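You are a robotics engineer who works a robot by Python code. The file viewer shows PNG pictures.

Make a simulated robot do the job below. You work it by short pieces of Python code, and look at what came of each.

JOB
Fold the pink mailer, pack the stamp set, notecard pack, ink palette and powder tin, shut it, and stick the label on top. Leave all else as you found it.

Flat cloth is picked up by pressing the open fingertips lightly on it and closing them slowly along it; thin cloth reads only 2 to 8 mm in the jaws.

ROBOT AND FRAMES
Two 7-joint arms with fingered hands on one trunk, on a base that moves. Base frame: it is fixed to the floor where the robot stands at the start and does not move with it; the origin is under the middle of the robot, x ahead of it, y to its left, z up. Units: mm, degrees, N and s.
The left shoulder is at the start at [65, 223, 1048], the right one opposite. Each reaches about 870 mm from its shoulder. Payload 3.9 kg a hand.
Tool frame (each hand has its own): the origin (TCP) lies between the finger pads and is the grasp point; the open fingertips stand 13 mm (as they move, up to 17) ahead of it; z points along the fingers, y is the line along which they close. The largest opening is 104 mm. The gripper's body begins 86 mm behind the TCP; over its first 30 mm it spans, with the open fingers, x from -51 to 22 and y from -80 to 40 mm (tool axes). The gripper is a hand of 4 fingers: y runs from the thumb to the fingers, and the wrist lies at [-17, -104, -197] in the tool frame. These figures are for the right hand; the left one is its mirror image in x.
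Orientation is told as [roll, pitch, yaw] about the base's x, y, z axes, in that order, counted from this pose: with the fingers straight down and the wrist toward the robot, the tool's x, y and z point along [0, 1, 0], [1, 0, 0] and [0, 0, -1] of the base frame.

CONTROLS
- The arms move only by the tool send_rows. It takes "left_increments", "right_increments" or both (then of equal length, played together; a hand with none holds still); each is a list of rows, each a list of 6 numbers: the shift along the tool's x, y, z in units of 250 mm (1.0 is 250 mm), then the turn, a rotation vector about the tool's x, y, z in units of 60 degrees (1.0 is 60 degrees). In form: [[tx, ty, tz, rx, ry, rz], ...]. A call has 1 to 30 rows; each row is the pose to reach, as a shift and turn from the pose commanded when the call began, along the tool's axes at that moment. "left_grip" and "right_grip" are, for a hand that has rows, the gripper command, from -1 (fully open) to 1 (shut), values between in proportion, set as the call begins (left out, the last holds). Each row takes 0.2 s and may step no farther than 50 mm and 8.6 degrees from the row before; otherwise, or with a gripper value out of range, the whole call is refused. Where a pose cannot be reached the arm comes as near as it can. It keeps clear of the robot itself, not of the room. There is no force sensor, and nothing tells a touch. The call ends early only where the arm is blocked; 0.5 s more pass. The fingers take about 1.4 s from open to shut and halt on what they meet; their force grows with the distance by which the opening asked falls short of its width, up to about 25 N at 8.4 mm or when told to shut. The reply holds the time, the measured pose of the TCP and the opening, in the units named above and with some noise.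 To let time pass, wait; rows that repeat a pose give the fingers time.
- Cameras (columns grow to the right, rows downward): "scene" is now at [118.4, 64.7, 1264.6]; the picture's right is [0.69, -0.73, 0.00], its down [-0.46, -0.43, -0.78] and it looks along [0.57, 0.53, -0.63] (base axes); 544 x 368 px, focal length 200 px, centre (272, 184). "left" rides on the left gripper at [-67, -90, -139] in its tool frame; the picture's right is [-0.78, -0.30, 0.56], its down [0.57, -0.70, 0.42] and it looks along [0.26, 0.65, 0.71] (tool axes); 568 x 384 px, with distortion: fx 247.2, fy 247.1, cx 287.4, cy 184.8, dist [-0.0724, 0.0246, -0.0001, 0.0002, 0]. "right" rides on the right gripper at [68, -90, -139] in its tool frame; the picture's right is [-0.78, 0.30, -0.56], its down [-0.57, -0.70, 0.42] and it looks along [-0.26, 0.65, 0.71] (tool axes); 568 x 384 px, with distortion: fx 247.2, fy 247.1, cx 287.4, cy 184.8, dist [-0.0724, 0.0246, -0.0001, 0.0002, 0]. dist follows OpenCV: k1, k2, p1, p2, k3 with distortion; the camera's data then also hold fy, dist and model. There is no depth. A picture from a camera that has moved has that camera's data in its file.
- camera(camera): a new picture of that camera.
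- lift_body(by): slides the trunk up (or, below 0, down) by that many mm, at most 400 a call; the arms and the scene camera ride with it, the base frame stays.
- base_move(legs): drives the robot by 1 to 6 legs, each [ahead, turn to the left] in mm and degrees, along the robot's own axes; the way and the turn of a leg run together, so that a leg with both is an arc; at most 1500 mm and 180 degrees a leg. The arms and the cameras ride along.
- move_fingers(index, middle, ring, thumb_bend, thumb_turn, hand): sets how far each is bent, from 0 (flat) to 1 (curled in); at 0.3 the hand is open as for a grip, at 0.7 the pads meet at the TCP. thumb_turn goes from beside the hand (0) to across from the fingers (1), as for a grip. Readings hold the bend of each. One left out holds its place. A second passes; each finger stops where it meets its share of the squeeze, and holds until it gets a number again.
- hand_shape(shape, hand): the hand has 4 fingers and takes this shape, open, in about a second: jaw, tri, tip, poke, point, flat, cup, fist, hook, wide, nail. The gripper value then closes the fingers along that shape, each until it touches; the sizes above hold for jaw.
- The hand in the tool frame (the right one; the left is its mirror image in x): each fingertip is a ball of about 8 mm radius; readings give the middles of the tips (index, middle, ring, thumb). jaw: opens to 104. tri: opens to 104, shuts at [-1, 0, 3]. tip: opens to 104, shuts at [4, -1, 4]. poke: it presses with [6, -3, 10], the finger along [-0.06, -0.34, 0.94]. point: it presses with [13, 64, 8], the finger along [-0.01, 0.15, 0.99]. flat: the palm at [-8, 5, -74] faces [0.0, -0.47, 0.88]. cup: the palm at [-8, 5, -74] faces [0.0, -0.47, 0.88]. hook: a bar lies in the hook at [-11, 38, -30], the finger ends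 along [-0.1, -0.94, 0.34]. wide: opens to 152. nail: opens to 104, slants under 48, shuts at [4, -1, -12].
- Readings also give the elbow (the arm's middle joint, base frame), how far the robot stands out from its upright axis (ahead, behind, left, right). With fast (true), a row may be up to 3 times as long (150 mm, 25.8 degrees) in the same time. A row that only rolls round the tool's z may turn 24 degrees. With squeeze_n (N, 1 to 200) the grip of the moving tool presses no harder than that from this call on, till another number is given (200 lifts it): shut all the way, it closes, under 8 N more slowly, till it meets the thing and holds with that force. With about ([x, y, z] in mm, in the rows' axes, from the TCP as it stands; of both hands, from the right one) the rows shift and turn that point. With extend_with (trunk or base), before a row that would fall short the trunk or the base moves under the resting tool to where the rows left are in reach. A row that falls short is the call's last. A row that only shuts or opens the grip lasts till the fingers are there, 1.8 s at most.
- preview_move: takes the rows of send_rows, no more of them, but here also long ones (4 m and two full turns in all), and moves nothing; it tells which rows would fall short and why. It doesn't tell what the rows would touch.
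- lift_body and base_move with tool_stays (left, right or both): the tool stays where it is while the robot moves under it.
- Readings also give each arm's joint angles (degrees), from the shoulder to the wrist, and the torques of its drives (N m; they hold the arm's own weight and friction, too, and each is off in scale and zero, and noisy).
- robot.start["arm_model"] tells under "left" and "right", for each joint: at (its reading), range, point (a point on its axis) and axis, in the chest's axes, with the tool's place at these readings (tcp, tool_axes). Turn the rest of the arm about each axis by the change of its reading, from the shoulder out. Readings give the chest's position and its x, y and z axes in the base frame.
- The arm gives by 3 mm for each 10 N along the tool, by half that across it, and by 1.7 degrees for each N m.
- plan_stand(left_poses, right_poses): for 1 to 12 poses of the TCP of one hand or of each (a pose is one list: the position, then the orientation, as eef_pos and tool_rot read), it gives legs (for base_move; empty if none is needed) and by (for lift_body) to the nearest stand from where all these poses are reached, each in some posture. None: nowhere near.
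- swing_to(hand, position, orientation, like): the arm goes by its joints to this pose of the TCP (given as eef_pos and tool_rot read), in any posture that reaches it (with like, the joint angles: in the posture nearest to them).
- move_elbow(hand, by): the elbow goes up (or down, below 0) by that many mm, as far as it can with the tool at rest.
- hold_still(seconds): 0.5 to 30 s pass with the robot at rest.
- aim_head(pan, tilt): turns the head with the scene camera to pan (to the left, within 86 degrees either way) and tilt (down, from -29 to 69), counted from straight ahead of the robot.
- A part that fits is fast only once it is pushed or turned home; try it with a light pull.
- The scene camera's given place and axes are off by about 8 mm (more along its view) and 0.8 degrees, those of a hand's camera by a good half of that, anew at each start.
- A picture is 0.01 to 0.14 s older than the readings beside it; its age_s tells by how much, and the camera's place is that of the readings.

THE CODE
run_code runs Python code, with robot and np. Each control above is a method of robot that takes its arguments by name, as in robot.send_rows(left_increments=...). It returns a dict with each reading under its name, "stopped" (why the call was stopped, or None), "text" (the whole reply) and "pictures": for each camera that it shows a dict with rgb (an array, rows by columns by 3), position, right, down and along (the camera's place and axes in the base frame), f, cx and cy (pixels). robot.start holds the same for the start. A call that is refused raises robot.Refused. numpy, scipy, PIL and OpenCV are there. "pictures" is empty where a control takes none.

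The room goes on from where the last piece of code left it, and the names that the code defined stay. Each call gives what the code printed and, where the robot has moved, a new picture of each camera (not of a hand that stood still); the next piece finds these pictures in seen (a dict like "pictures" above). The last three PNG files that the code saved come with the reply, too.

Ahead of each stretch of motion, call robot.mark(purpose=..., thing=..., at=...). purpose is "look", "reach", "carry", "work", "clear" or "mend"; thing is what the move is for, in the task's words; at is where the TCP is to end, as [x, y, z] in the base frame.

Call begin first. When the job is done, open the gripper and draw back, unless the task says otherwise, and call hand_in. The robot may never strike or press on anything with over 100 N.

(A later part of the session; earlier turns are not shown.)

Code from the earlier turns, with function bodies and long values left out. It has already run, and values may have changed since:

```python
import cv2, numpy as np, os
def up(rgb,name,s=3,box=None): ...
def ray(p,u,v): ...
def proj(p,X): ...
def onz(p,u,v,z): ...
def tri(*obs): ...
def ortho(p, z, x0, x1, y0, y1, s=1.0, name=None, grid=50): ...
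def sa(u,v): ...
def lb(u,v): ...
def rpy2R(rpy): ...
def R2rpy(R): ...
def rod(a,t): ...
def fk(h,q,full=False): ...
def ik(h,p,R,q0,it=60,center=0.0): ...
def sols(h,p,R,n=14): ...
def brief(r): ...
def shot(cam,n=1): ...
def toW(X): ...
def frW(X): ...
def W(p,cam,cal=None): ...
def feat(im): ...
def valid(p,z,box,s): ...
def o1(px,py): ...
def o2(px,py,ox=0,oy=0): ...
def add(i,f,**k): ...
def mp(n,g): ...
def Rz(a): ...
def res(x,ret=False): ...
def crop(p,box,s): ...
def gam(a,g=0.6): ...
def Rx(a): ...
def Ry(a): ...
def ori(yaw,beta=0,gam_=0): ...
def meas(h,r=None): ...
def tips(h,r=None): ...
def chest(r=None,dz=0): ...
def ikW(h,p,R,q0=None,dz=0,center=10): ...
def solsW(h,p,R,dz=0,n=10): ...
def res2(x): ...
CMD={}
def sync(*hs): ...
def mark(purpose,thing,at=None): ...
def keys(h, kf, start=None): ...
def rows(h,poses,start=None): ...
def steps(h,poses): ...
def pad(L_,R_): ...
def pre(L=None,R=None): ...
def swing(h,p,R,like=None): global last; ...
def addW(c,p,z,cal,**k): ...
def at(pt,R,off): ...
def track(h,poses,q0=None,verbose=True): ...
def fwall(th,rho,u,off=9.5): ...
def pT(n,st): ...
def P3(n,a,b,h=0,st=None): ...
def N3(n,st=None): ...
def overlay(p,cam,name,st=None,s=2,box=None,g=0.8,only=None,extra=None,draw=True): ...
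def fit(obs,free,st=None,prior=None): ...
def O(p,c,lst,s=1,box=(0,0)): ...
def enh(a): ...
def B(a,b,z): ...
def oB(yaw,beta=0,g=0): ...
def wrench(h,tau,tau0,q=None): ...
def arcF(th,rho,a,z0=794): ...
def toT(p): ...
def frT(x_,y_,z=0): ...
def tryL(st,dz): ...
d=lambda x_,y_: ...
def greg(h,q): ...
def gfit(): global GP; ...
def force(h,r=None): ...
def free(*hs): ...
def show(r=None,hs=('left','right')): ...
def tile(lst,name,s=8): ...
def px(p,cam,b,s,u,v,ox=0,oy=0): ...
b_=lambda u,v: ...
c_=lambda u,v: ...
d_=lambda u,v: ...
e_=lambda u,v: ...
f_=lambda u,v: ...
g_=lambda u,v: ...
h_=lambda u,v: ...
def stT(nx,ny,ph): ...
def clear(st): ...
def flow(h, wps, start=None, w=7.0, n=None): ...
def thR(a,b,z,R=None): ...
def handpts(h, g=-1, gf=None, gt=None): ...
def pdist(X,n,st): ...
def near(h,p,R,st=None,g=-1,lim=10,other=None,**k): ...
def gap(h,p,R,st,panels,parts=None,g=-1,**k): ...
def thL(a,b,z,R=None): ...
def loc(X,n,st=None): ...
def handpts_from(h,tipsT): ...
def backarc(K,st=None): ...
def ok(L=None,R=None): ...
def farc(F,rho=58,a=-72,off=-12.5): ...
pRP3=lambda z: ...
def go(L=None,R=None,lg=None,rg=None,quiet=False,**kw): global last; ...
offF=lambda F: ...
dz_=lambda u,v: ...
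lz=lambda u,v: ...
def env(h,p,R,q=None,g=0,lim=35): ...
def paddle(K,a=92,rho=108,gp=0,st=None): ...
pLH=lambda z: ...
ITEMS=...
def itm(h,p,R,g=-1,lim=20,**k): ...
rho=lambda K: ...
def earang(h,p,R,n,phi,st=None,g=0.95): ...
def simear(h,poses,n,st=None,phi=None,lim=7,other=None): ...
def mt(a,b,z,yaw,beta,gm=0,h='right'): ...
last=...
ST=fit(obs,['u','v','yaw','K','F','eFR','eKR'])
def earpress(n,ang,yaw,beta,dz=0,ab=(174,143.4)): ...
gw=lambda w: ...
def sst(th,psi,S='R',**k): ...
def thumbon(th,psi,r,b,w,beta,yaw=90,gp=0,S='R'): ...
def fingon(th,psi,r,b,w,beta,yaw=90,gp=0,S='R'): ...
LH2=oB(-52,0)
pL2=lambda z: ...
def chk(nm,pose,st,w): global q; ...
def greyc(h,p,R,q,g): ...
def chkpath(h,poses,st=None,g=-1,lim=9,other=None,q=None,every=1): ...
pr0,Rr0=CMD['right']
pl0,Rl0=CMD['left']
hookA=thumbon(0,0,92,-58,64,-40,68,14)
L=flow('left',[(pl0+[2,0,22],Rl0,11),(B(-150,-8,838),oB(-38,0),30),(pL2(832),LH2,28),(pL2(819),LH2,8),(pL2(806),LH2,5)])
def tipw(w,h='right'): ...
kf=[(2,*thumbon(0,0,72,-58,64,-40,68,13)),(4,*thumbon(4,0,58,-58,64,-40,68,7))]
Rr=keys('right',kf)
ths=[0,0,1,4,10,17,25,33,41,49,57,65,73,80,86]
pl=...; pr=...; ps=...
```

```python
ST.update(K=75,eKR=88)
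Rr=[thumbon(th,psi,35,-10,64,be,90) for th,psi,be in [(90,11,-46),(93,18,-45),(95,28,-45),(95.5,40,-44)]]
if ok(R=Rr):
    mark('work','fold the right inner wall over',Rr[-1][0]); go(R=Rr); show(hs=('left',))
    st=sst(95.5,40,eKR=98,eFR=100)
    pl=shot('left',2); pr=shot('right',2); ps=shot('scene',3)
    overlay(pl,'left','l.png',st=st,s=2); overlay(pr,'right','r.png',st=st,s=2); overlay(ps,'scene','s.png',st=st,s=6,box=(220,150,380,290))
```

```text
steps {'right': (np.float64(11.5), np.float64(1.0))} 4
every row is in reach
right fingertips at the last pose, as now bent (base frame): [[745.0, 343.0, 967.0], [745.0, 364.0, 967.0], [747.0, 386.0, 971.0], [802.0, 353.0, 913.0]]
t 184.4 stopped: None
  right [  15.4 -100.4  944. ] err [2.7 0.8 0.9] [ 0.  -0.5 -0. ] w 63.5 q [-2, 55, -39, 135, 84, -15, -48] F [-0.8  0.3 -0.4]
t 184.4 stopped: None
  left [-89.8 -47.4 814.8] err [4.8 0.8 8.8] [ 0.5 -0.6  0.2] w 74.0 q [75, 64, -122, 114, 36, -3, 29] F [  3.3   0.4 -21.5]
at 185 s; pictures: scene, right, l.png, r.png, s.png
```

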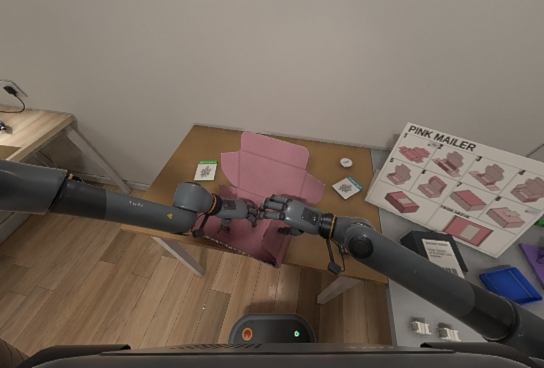

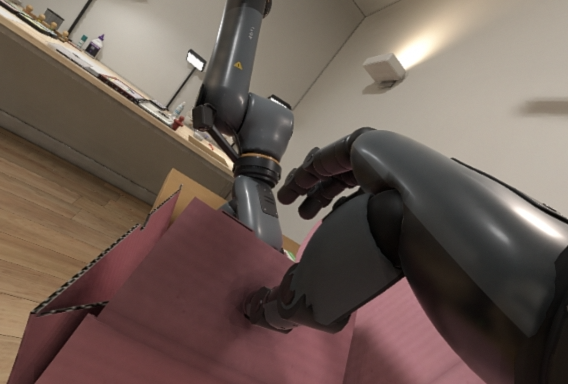

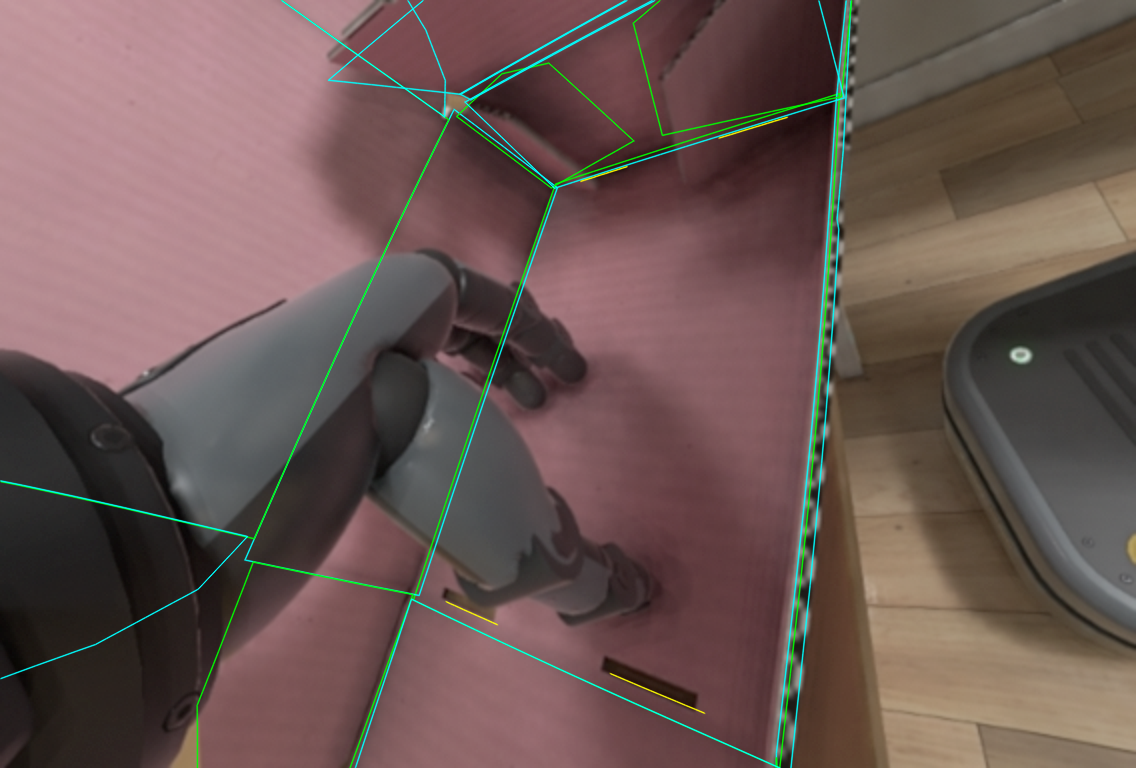

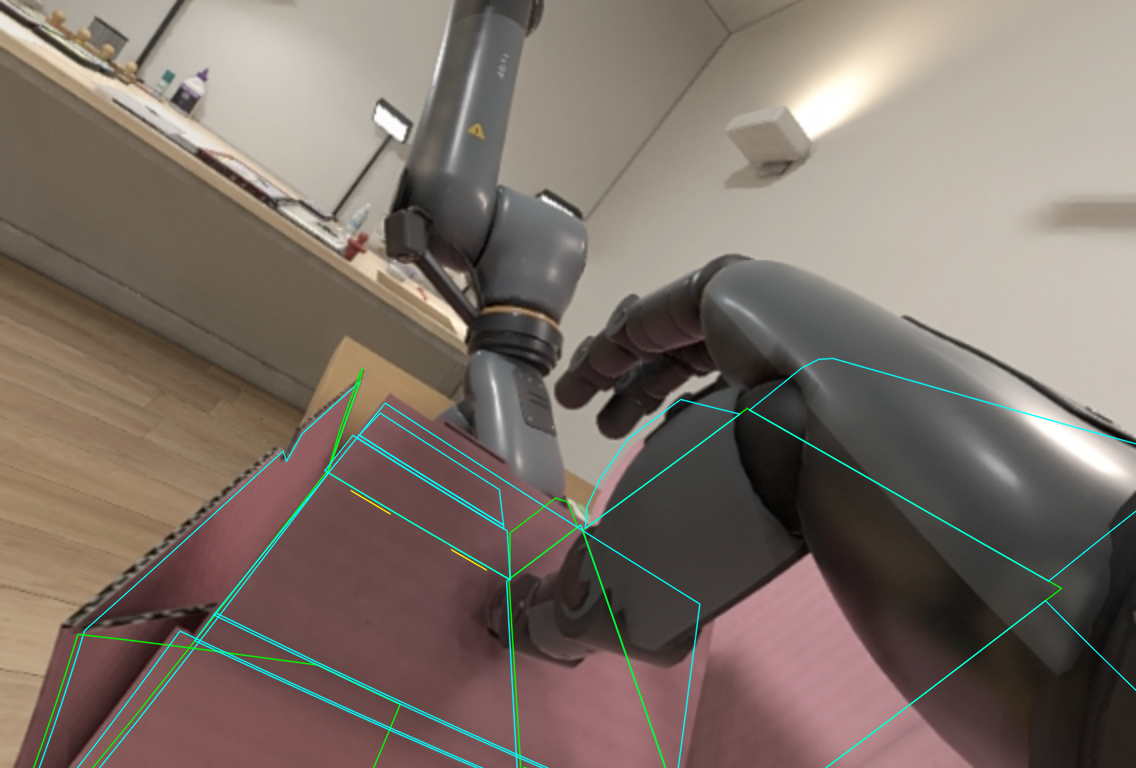

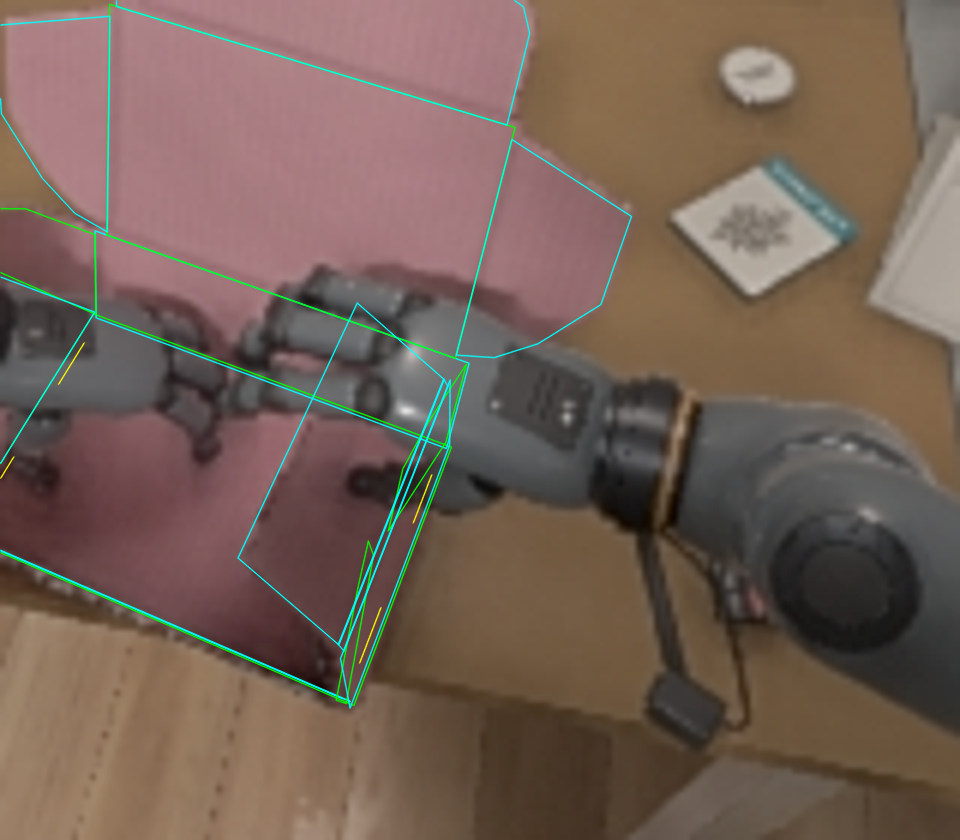

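```python
up(gam(pl['rgb'],0.6),'l.png',s=5,box=(150,0,440,140))
up(gam(pr['rgb'],0.6),'r.png',s=4,box=(0,170,380,384))
obs=O(pl,'left',[('iR',(272.5,73.3),(330,58)),('eKR',(193,82),(595,190)),('eFR',(193,-135),(663,78)),('eFR',(193,-82),(684,186))],s=2)
obs+=O(pr,'right',[('iR',(272.5,-73.3,-3),(390,394)),('oR',(194,-80.5,-3),(180,630)),('F',(117.5,-151.3,-3),(62,626))],s=2)
st=fit(obs,['oR','sR','iR','eKR','eFR','F'],st=sst(100,30,eKR=120,eFR=118),prior={'sR':(15,4)})
print(loc(tips('right')[3],'iR',st))
```

```text
{'oR': (97.3, 0.6), 'sR': (12.0, 4.7), 'iR': (19.8, 5.2), 'eKR': (120.4, 1.2), 'eFR': (129.7, 0.8), 'F': (74.3, 0.3)} res [-5.0, 1.4, 5.8, 1.1, -0.6, -1.7, 0.9, 1.3, 2.0, -2.1, -1.0, 1.2, 0.1, -0.1, -0.7]
[232.3  -7.2 -12.1]
at 185 s; pictures: l.png, r.png
```

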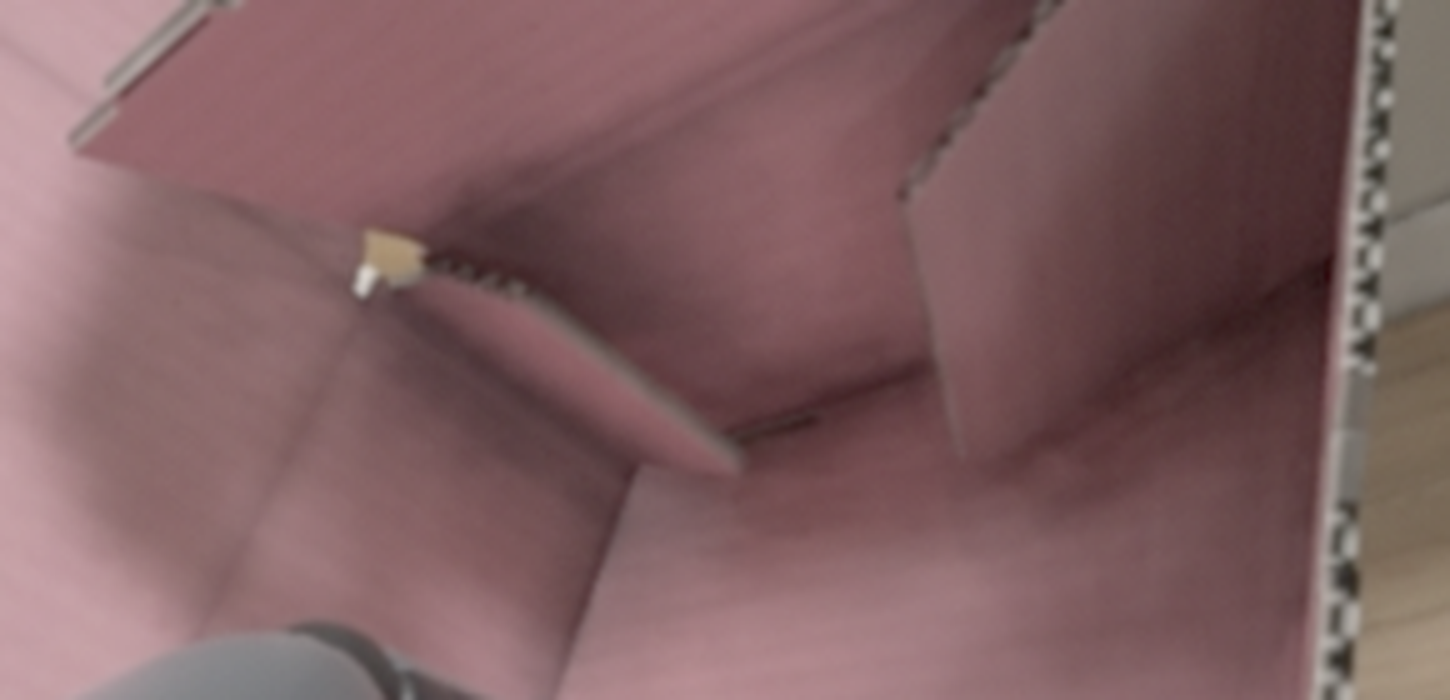

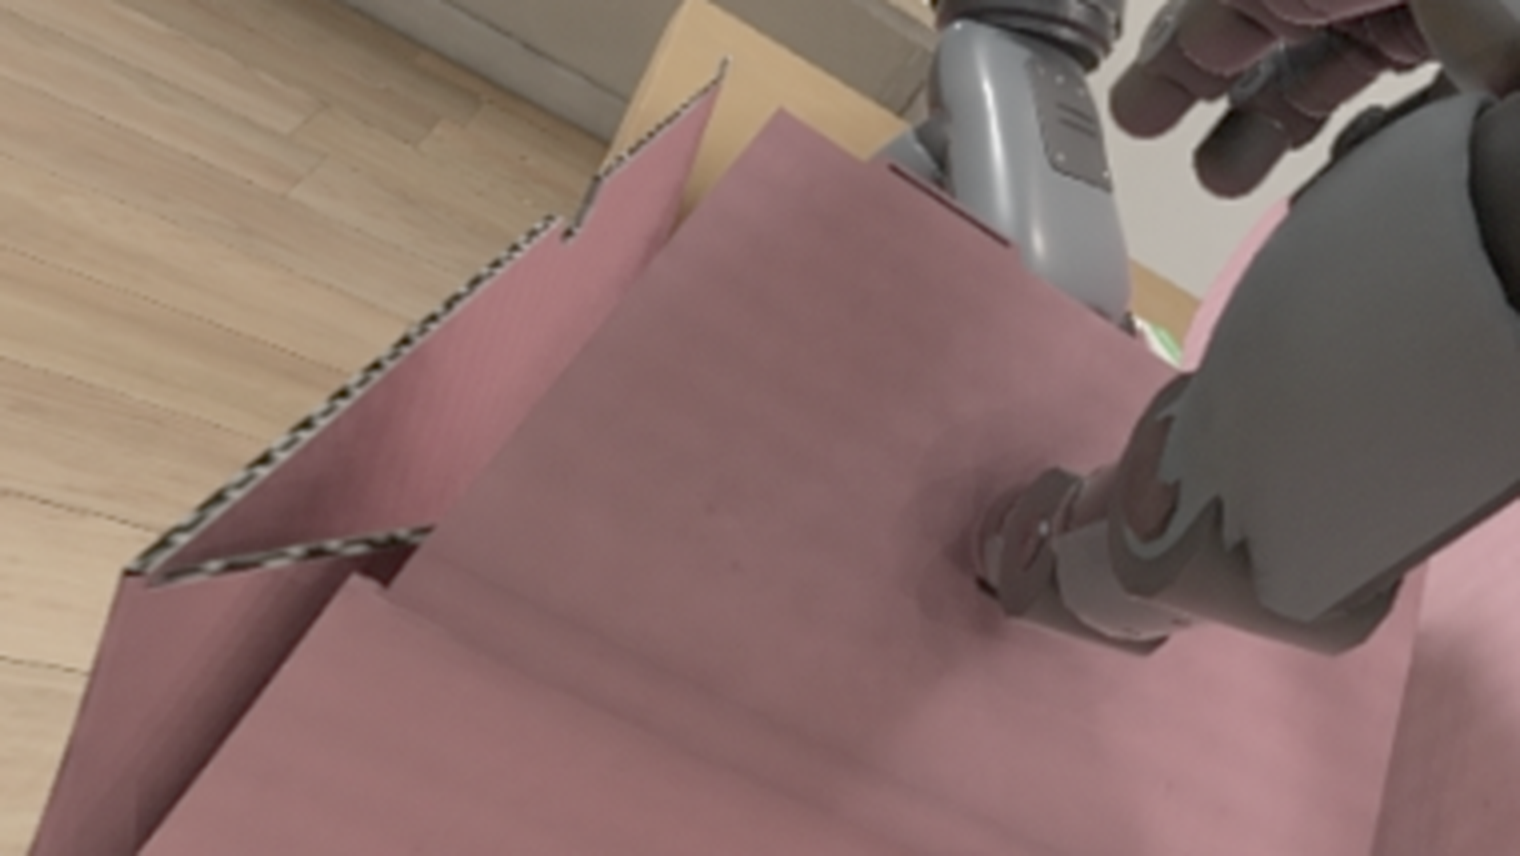

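```python
Rr=[thumbon(th,psi,32.5,-10,64,be,90) for th,psi,be in [(94,48,-43),(92,56,-42),(90,63,-41),(88,70,-40)]]
print([loc(p,'B') for p,R in [CMD['right']]+Rr])
if ok(R=Rr):
    go(R=Rr); show(hs=('left',))
    st=sst(89,68,eKR=95,eFR=105)
    pl=shot('left',2); pr=shot('right',2); ps=shot('scene',3)
    overlay(pl,'left','l.png',st=st,s=4,box=(130,0,440,150),g=0.6); overlay(pr,'right','r.png',st=st,s=2); overlay(ps,'scene','s.png',st=st,s=6,box=(220,150,380,290))
```

```text
[array([ 64.6, -10. , 140.1]), array([ 64.3, -10. , 135.9]), array([ 63.4, -10. , 133.2]), array([ 63.2, -10. , 130.6]), array([ 63.2, -10. , 127.7])]
steps {'right': (np.float64(4.3), np.float64(1.0))} 4
every row is in reach
right fingertips at the last pose, as now bent (base frame): [[742.0, 343.0, 953.0], [742.0, 364.0, 953.0], [743.0, 386.0, 956.0], [804.0, 353.0, 902.0]]
t 186.1 stopped: None
  right [ 12.3 -98.1 935.2] err [0.9 2.5 4.5] [-0.  -0.2  0. ] w 61.9 q [-3, 51, -40, 134, 70, -20, -37] F [-1.7 -0.1 -4.4]
t 186.1 stopped: None
  left [-90.6 -46.2 814.1] err [4.  2.  8.1] [ 0.3 -0.4  0.3] w 73.6 q [76, 63, -123, 114, 37, -3, 29] F [  0.6  -0.7 -19.6]
at 186 s; pictures: scene, right, l.png, r.png, s.png
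```

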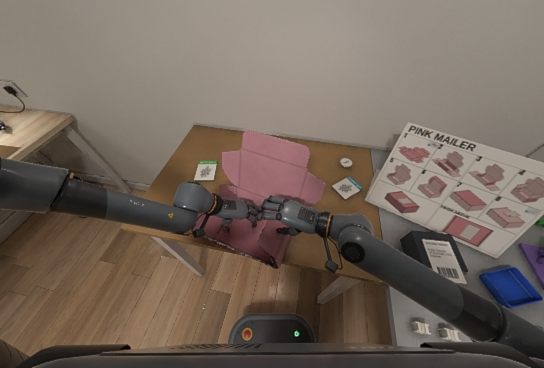

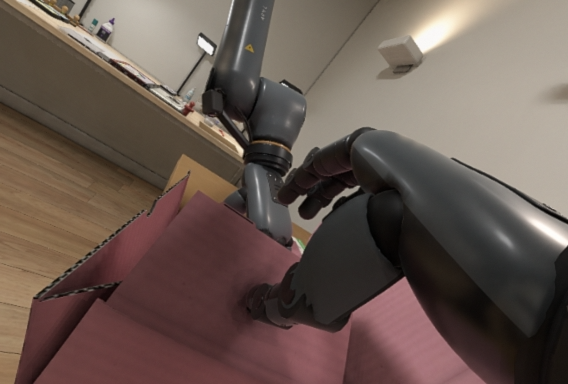

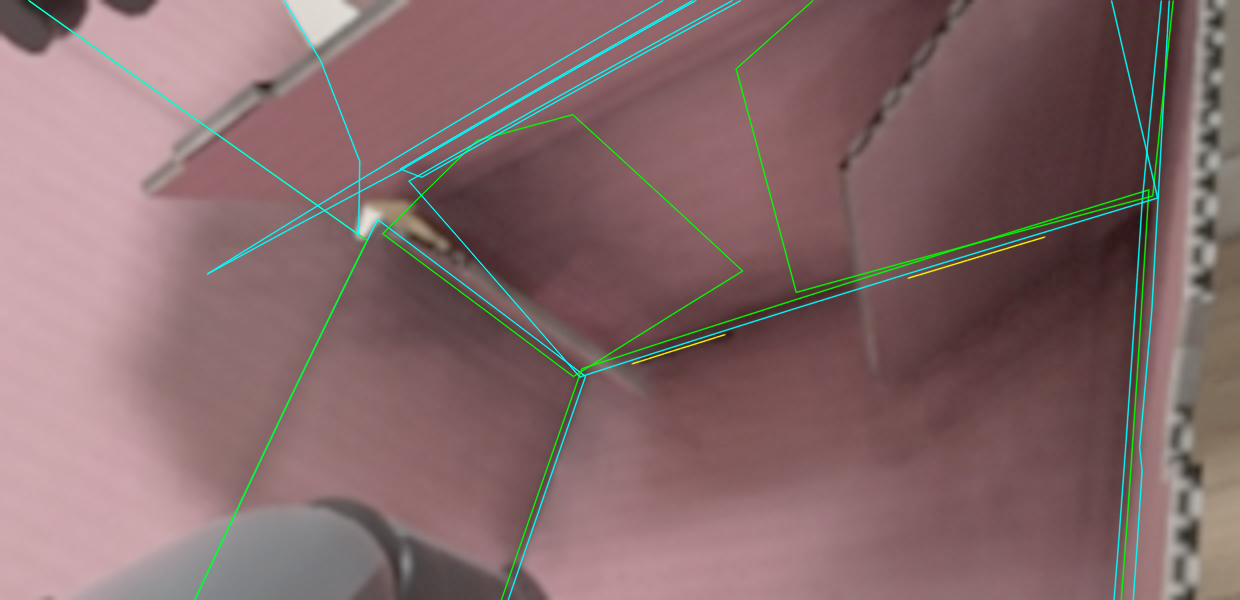

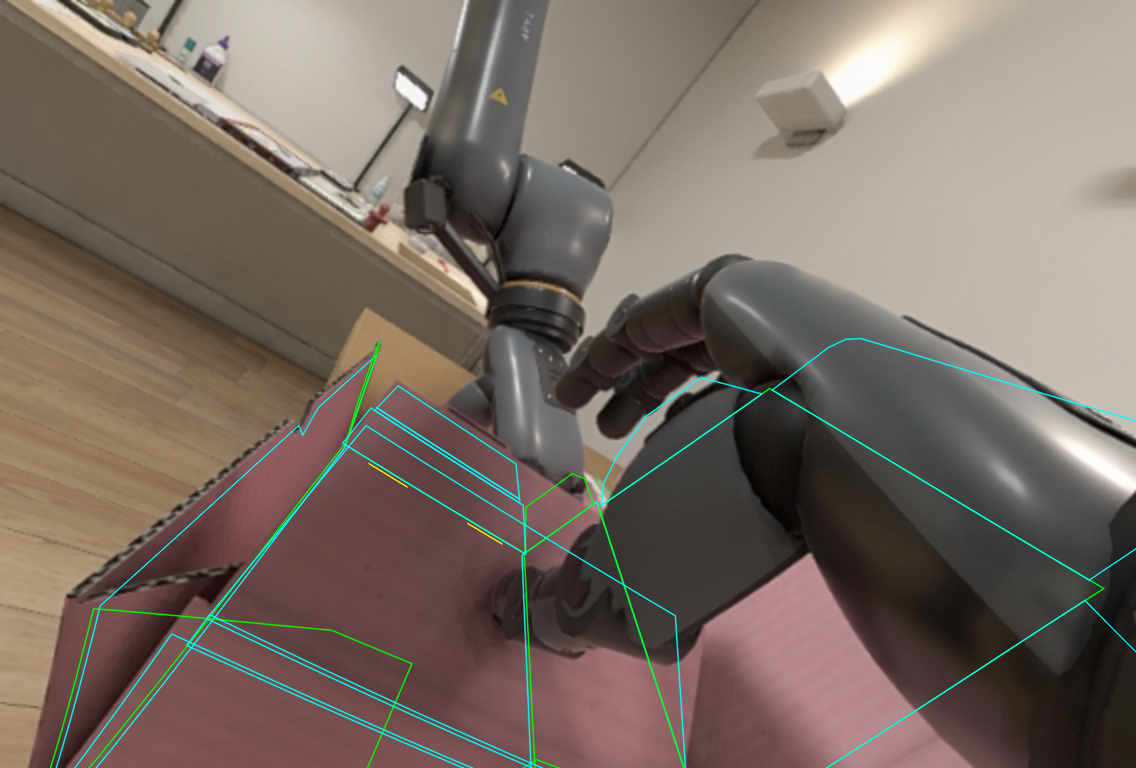

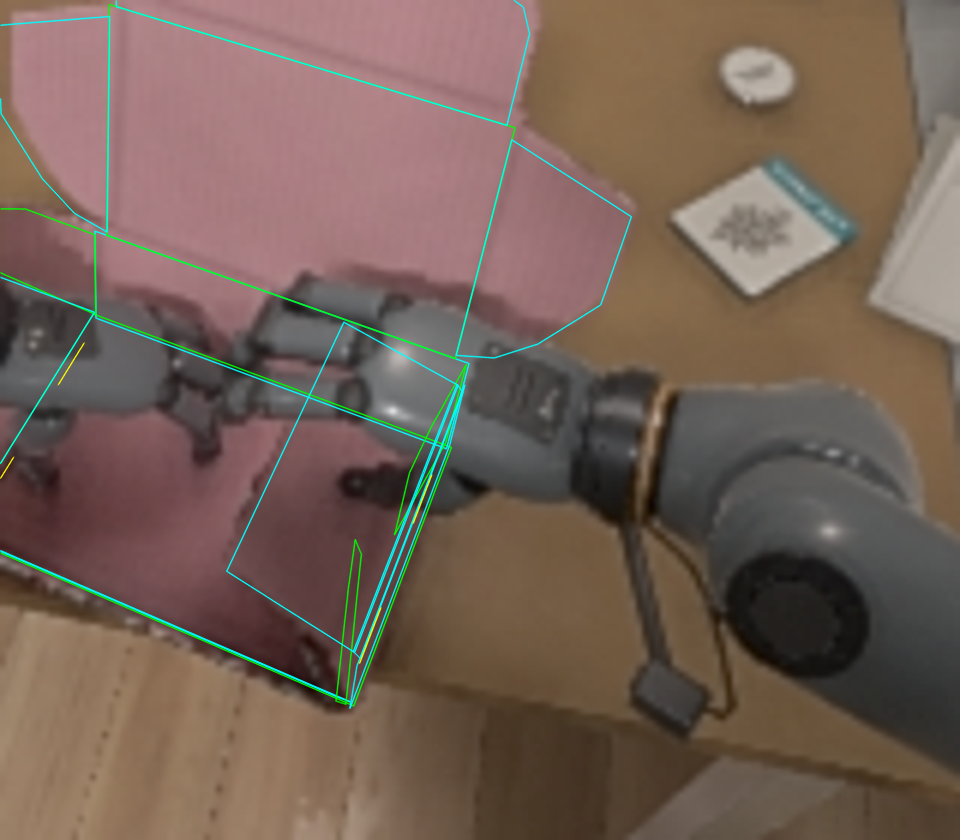

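```python
obs=O(pl,'left',[('iR',(272.5,73.3),(148,193)),('eKR',(193,82),(645,395)),('eFR',(193,-135),(843,165)),('eFR',(193,-82),(878,375))],s=4,box=(130,0))
obs+=O(pr,'right',[('iR',(272.5,-73.3,-3),(399,380)),('oR',(194,-80.5,-3),(197,597)),('F',(117.5,-151.3,-3),(66,598))],s=2)
obs+=O(ps,'scene',[('D',(109.5,306),(523,116)),('dR',(174,278),(636,207))],s=6,box=(220,150))
st=fit(obs,['oR','sR','iR','eKR','eFR','F','K'],st=sst(100,35,eKR=120,eFR=118),prior={'sR':(18,4)})
print(loc(tips('right')[3],'iR',st),loc(tips('right')[3],'B',st), last['right_fingertips'])
overlay(pl,'left','l.png',st=st,s=4,box=(130,0,440,150),g=0.6); overlay(pr,'right','r.png',st=st,s=2)
```

```text
{'oR': (98.9, 0.6), 'sR': (15.3, 4.5), 'iR': (24.2, 4.9), 'eKR': (125.3, 0.9), 'eFR': (137.9, 0.6), 'F': (72.2, 0.3), 'K': (69.7, 1.1)} res [-6.4, 1.5, 1.3, 0.6, -0.5, 0.7, -1.5, 6.6, 0.5, -1.0, -0.3, 3.5, -0.8, -0.1, 0.2, -1.3, 0.1, -1.7, -0.7]
[231.4  -7.7 -12.3] [ 90.2  -7.7 106.3] [[10.8, 38.9, 3.7], [-10.8, 39.0, 4.0], [-32.5, 40.0, 0.2], [0.4, -37.5, 2.5]]
at 186 s; pictures: l.png, r.png
```

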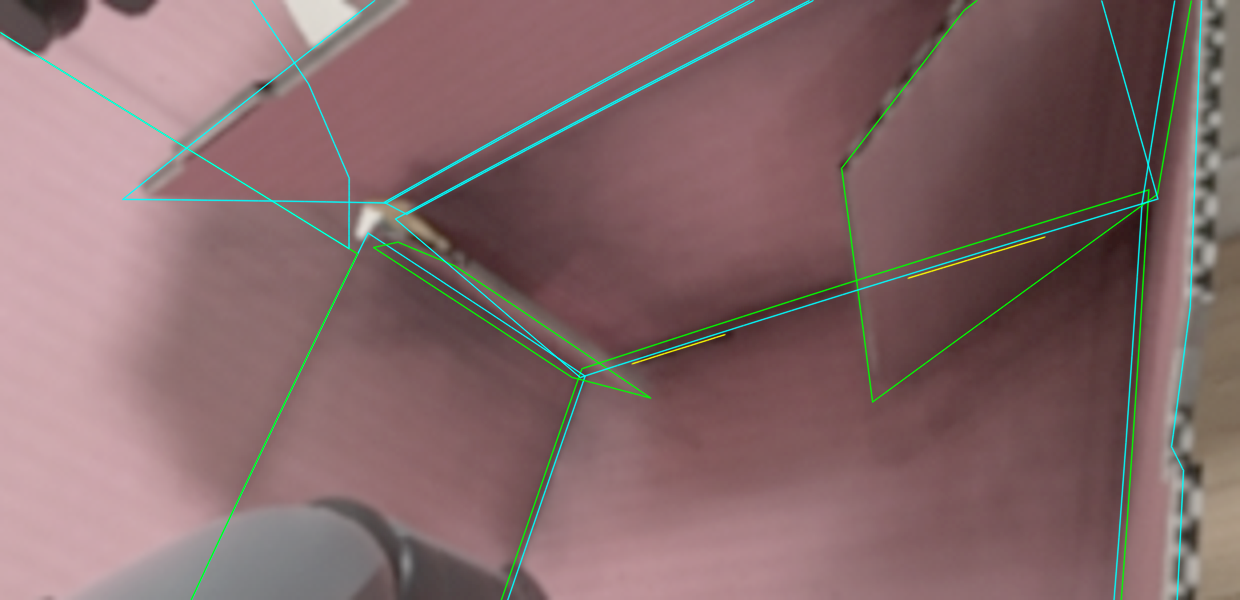

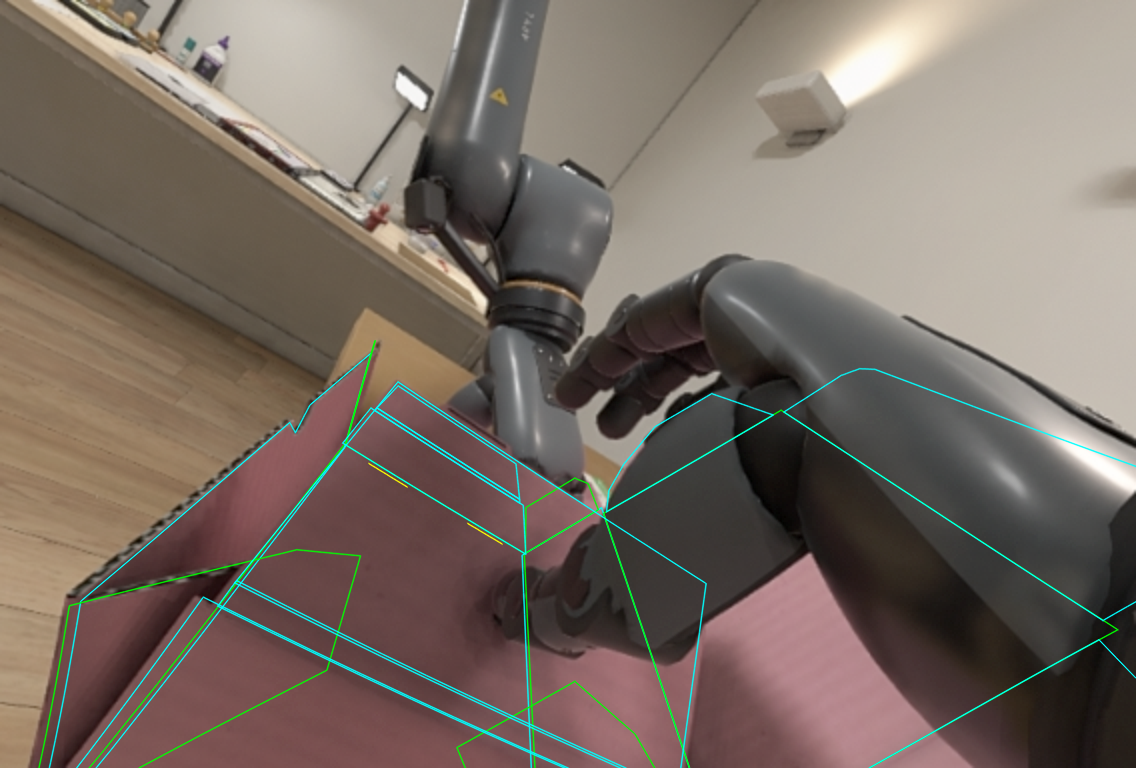

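```python
ST.update(F=72,K=71)
def dB(a,b,z): return Rz(ST['yaw'])@np.array([a,b,z],float)
Rr=[]
for th,psi,be in [(96,52,-40),(94,61,-39),(92,69,-38),(90,76,-37)]:
    p,R=thumbon(th,psi,31,-8,64,be,90); Rr.append((p+dB(1,-2,-7.5),R))
print([loc(p,'B') for p,R in [CMD['right']]+Rr])
if ok(R=Rr):
    go(R=Rr); show(hs=('left',))
    st=sst(91,74,eKR=100,eFR=105)
    print(loc(tips('right')[3],'iR',st),loc(tips('right')[3],'B',st))
    pl=shot('left',2); pr=shot('right',2); ps=shot('scene',3)
    overlay(pl,'left','l.png',st=st,s=4,box=(130,0,440,150),g=0.6); overlay(pr,'right','r.png',st=st,s=2); overlay(ps,'scene','s.png',st=st,s=6,box=(220,150,380,290))
```

```text
[array([ 63.2, -10. , 127.7]), array([ 59.3, -10. , 123.4]), array([ 58.3, -10. , 120.2]), array([ 58., -10., 117.]), array([ 58.4, -10. , 114.1])]
steps {'right': (np.float64(5.8), np.float64(1.0))} 4
every row is in reach
right fingertips at the last pose, as now bent (base frame): [[736.0, 343.0, 937.0], [736.0, 364.0, 937.0], [737.0, 386.0, 941.0], [798.0, 353.0, 892.0]]
t 187.3 stopped: None
  right [  6.6 -98.1 920.1] err [-0.4  0.7  3. ] [ 0.3 -0.   0.2] w 63.7 q [-3, 48, -41, 133, 63, -23, -32] F [-0.4 -1.7 -6.8]
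t 187.3 stopped: None
  left [-90.8 -46.2 814.2] err [3.8 2.  8.2] [ 0.4 -0.6  0.1] w 71.2 q [75, 63, -122, 114, 36, -3, 29] F [ -1.3  -2.3 -17.3]
[231.1  -9.4  -7.7] [87.  -9.4 91.7]
at 188 s; pictures: scene, right, l.png, r.png, s.png
```

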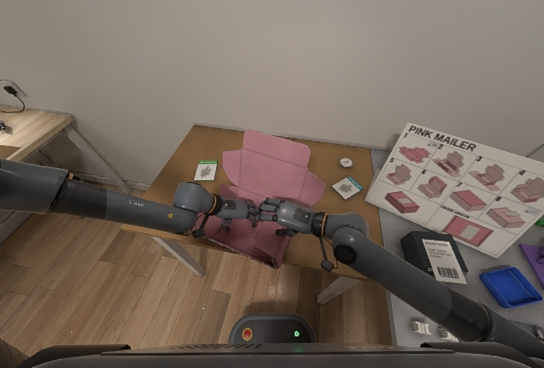

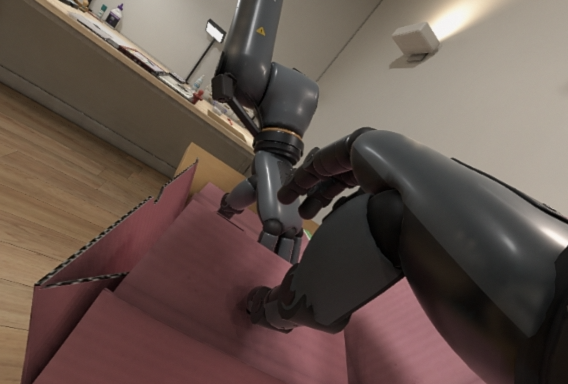

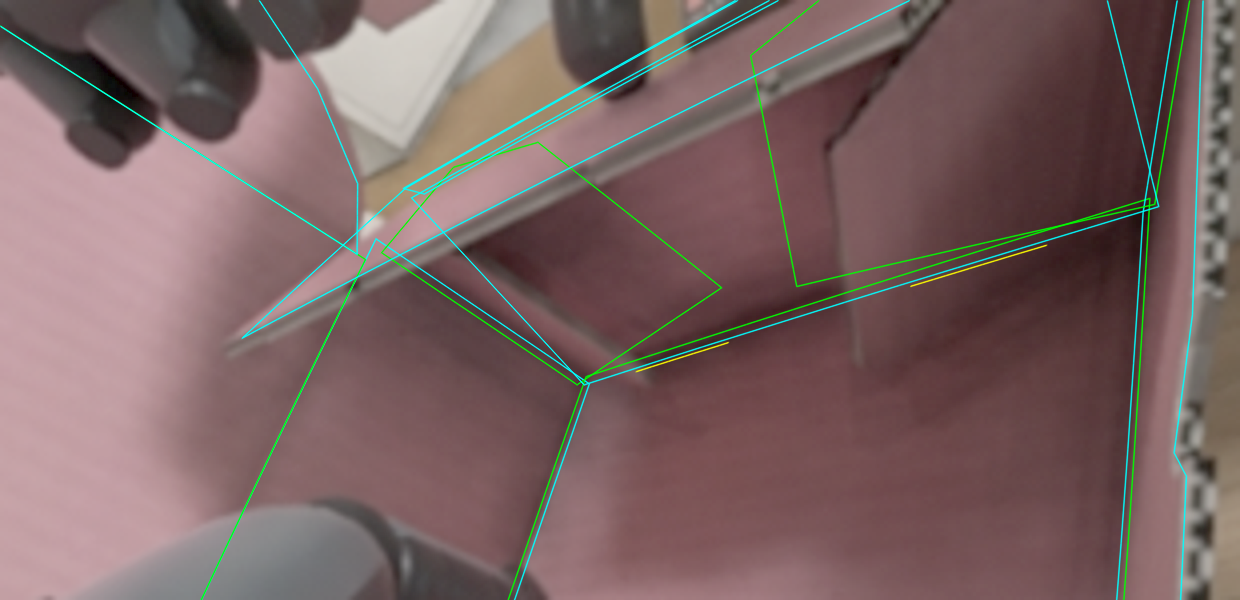

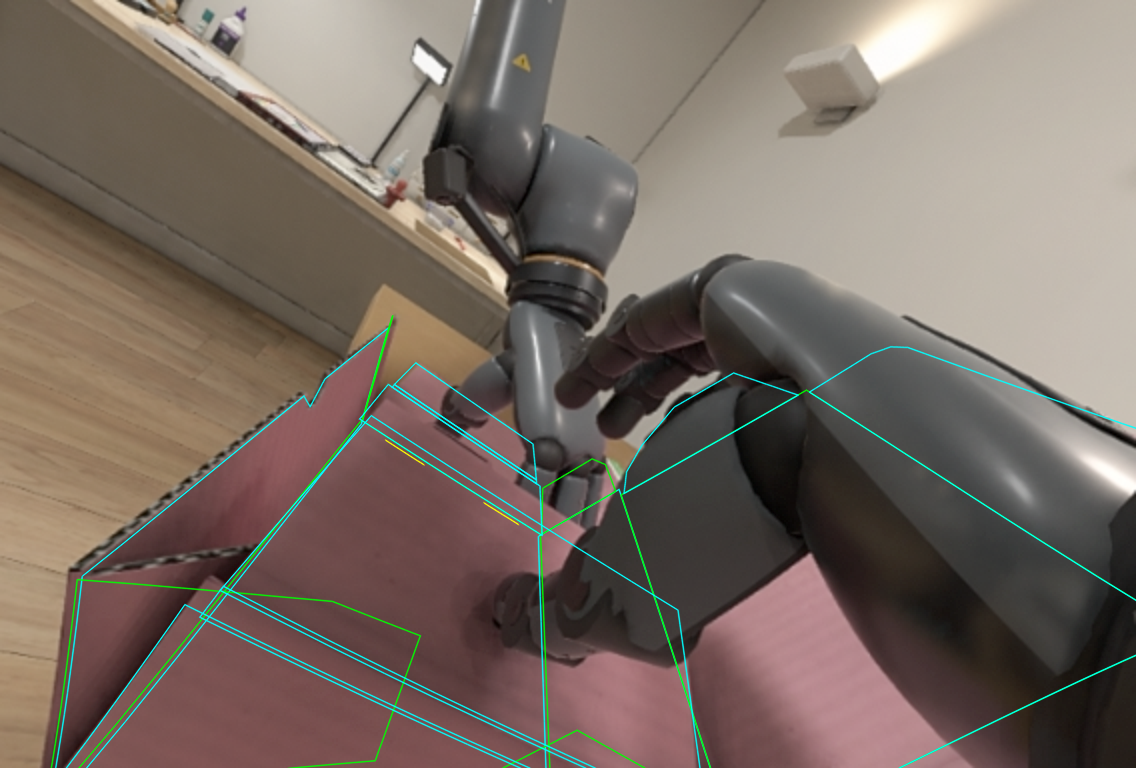

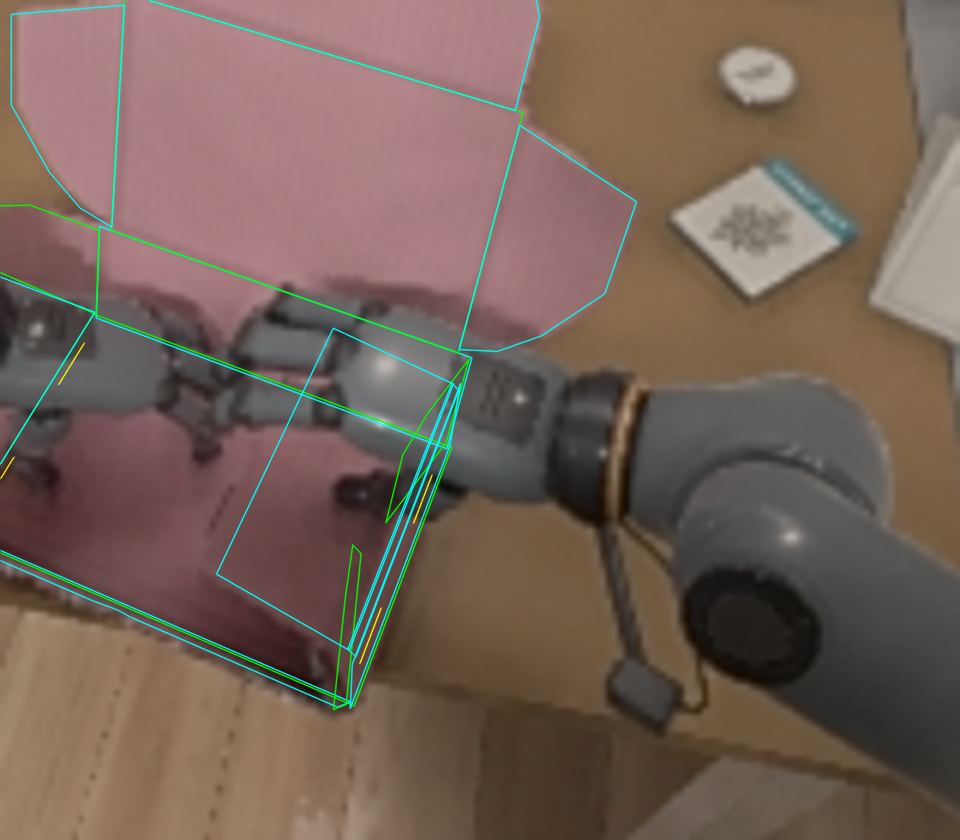

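```python
obs=O(pl,'left',[('iR',(272.5,73.3,-1.5),(228,352)),('eKR',(193,82),(648,380)),('eFR',(193,-135),(828,150)),('eFR',(193,-82),(860,365))],s=4,box=(130,0))
obs+=O(pr,'right',[('iR',(272.5,-73.3,-3),(388,396)),('oR',(194,-80.5,-3),(207,577)),('F',(117.5,-151.3,-3),(70,571))],s=2)
st=fit(obs,['oR','sR','iR','eKR','eFR','F'],st=sst(96,70,eKR=120,eFR=128),prior={'sR':(35,8)})
print(loc(tips('right')[3],'iR',st),loc(tips('right')[3],'B',st))
```

```text
{'oR': (99.7, 0.5), 'sR': (20.2, 11.9), 'iR': (42.7, 12.2), 'eKR': (120.3, 1.1), 'eFR': (132.8, 1.1), 'F': (71.7, 0.7)} res [-4.8, 1.6, 6.3, 1.0, -1.9, 2.0, -1.4, 6.2, -0.9, -0.5, -0.3, 1.4, -3.1, 0.4, -1.9]
[221.5  -9.4 -10. ] [87.  -9.4 91.7]
at 188 s; pictures: none, as the robot has not moved
```

```python
STf=st
p0,R0_=CMD['right']; tc=p0+R0_@tipw(64)[0]; print(loc(tc,'B'))
Rr=[]
for f,be in [(.25,-36),(.5,-34),(.72,-32),(.9,-29),(1,-26),(1,-20)]:
    R=oB(90,be); w=64-f*53; Rr.append((at(tc+dB(-0.5*f,0,0),R,tipw(w)[0]),R))
for (p,R),f in zip(Rr,[.25,.5,.72,.9,1,1]): print(loc(p+R@tipw(64-f*53)[1],'iR',STf))
if ok(R=Rr):
    go(R=Rr,rg=gw(11))
    print(last['right_fingertips']); print(loc(tips('right'),'iR',STf),loc(tips('right'),'B',STf))
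    pl=shot('left',2); pr=shot('right',2)
    overlay(pl,'left','l.png',st=STf,s=4,box=(130,0,440,150),g=0.6); overlay(pr,'right','r.png',st=STf,s=2)
```

```text
[ 88.9 -10.   87.2]
[282.   -9.3 -26.7]
[270.1  -9.  -20.6]
[259.4  -8.8 -15.8]
[250.6  -8.6 -11.7]
[245.6  -8.4  -9.3]
[245.8  -8.4  -6.4]
steps {'right': (np.float64(6.5), np.float64(6.0))} 6
every row is in reach
right fingertips at the last pose, as now bent (base frame): [[750.0, 343.0, 907.0], [749.0, 364.0, 907.0], [750.0, 386.0, 912.0], [823.0, 354.0, 883.0]]
t 189.3 stopped: None
  right [  24.1 -105.7  899.5] err [0.7 0.3 1.6] [ 0.3  0.1 -0.2] w 8.6 q [-2, 44, -42, 134, 44, -43, -16] F [ 0.  -1.2 -5.4]
[[7.6, 8.6, 2.9], [-11.2, 11.5, 3.6], [-31.0, 14.0, 0.3], [1.9, -8.1, 0.0]]
[[241.4 -17.   -9. ]
 [244.3   1.8  -8.5]
 [246.6  21.6 -12. ]
 [224.5 -11.4 -11.1]] [[ 67.8 -17.   96.7]
 [ 64.8   1.8  97.1]
 [ 63.7  21.6 101.2]
 [ 84.4 -11.4  93.7]]
at 189 s; pictures: scene, right, l.png, r.png
```

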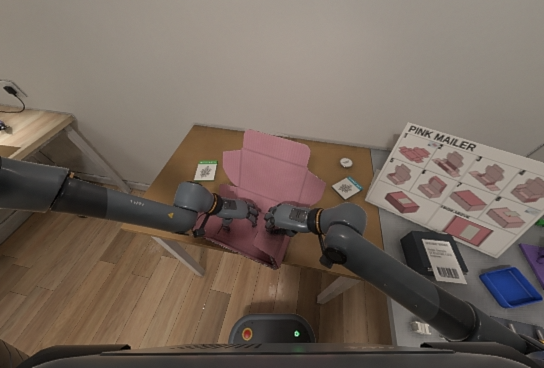

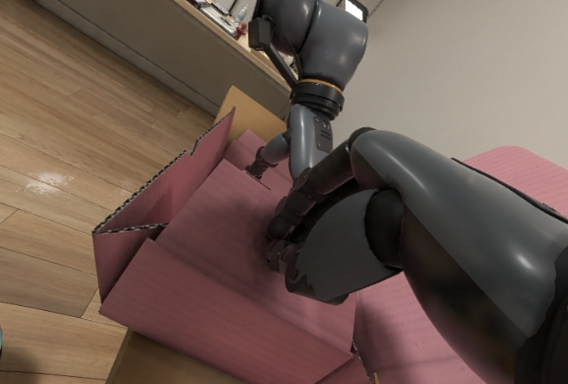

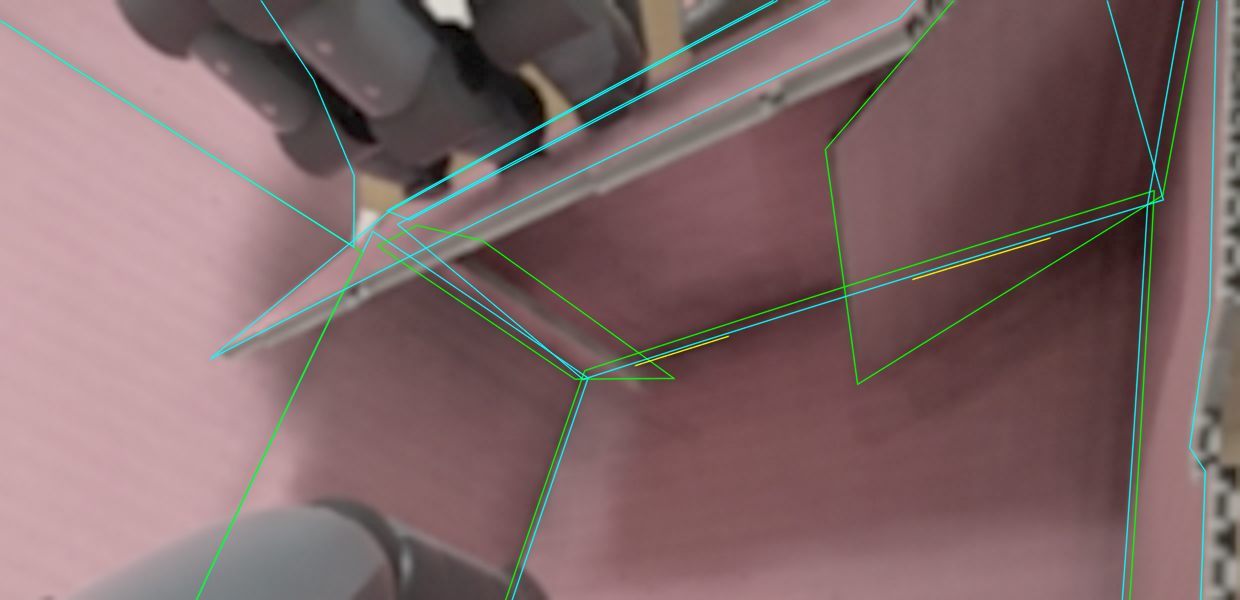

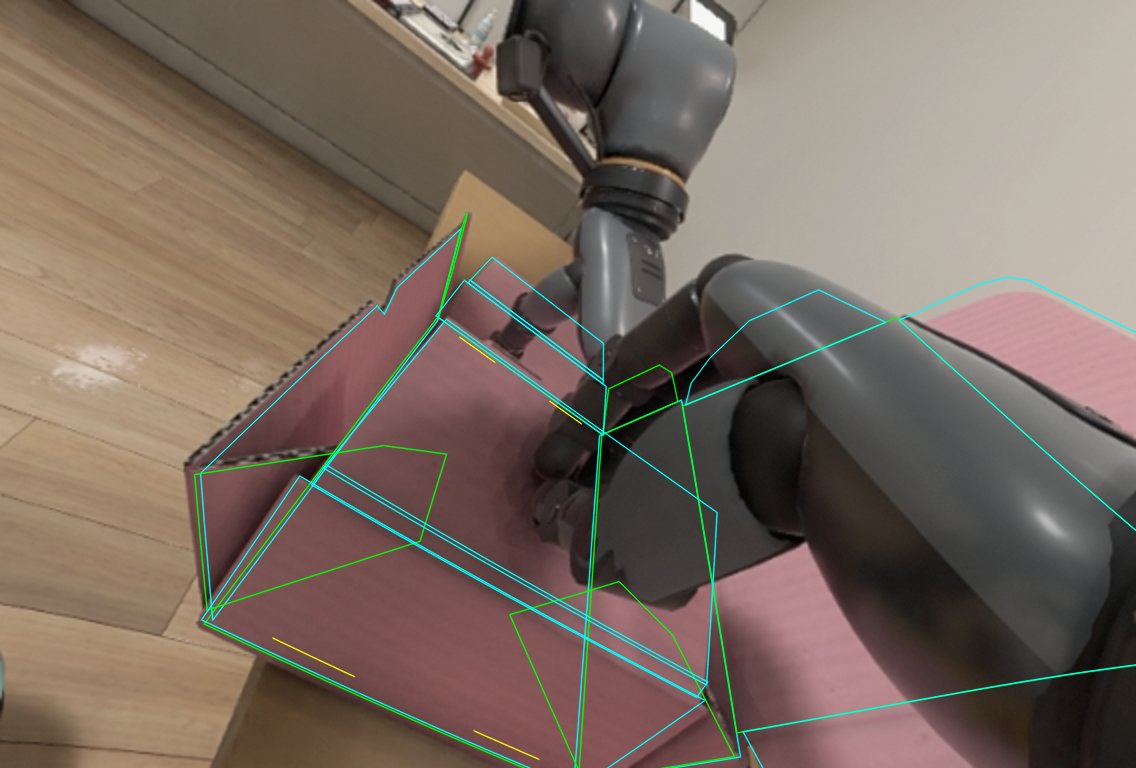

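```python
p0,R0_=CMD['right']; fc=p0+R0_@tipw(11)[1]; print(loc(fc,'B'))
def fpose(a,z,w,beta,b=-8.5,yaw=90,h='right'):
    R=oB(yaw,beta); return at(B(a,b,803+z),R,tipw(w,h)[1]),R
for th,psi in [(99,68),(93,73),(87,79),(84,80)]: print(th,psi,loc(P3('iR',243,0,-11,sst(th,psi)),'B'))
Rr=[fpose(a,z,11,be) for a,z,be in [(65.5,94,-14),(68,94,-8),(72,94,-3),(76,94,0),(80,94.5,2)]]
if ok(R=Rr):
    go(R=Rr); show(hs=('left',))
    st=sst(87,79,eKR=90,eFR=100)
    print(last['right_fingertips']); print(loc(tips('right'),'iR',st),loc(tips('right'),'B',st))
    pl=shot('left',2); pr=shot('right',2)
    overlay(pl,'left','l.png',st=st,s=4,box=(130,0,440,150),g=0.6); overlay(pr,'right','r.png',st=st,s=2)
```

```text
[62.7 -8.4 95.6]
99 68 [64.9 -0.  95.4]
93 73 [73.2 -0.  97.2]
87 79 [81.3 -0.  97.4]
84 80 [86.1  0.  98.6]
steps {'right': (np.float64(4.0), np.float64(6.0))} 5
every row is in reach
right fingertips at the last pose, as now bent (base frame): [[795.0, 345.0, 899.0], [792.0, 364.0, 898.0], [790.0, 384.0, 901.0], [812.0, 352.0, 901.0]]
t 190.8 stopped: None
  right [  38.5 -113.   902.5] err [-0.  -0.3  0.6] [-0.   0.2 -0.1] w 10.4 q [11, 40, -46, 134, 37, -71, -2] F [ 1.1 -0.9 -2.7]
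t 190.8 stopped: None
  left [-90.4 -46.2 814.2] err [4.2 2.  8.2] [ 0.3 -0.3  0. ] w 72.0 q [76, 63, -123, 114, 37, -3, 29] F [ -1.5  -1.9 -18.3]
[[7.9, 11.3, 3.4], [-11.0, 11.9, 4.3], [-31.0, 14.0, 0.3], [-0.1, -14.1, 3.1]]
[[242.1 -18.2  -9.5]
 [242.4   0.7  -8.5]
 [245.5  20.7 -11.7]
 [217.8 -10.3 -16.7]] [[ 81.7 -18.2  95.8]
 [ 81.2   0.7  94.8]
 [ 79.   20.7  98.7]
 [107.1 -10.3  96.8]]
at 191 s; pictures: scene, right, l.png, r.png
```

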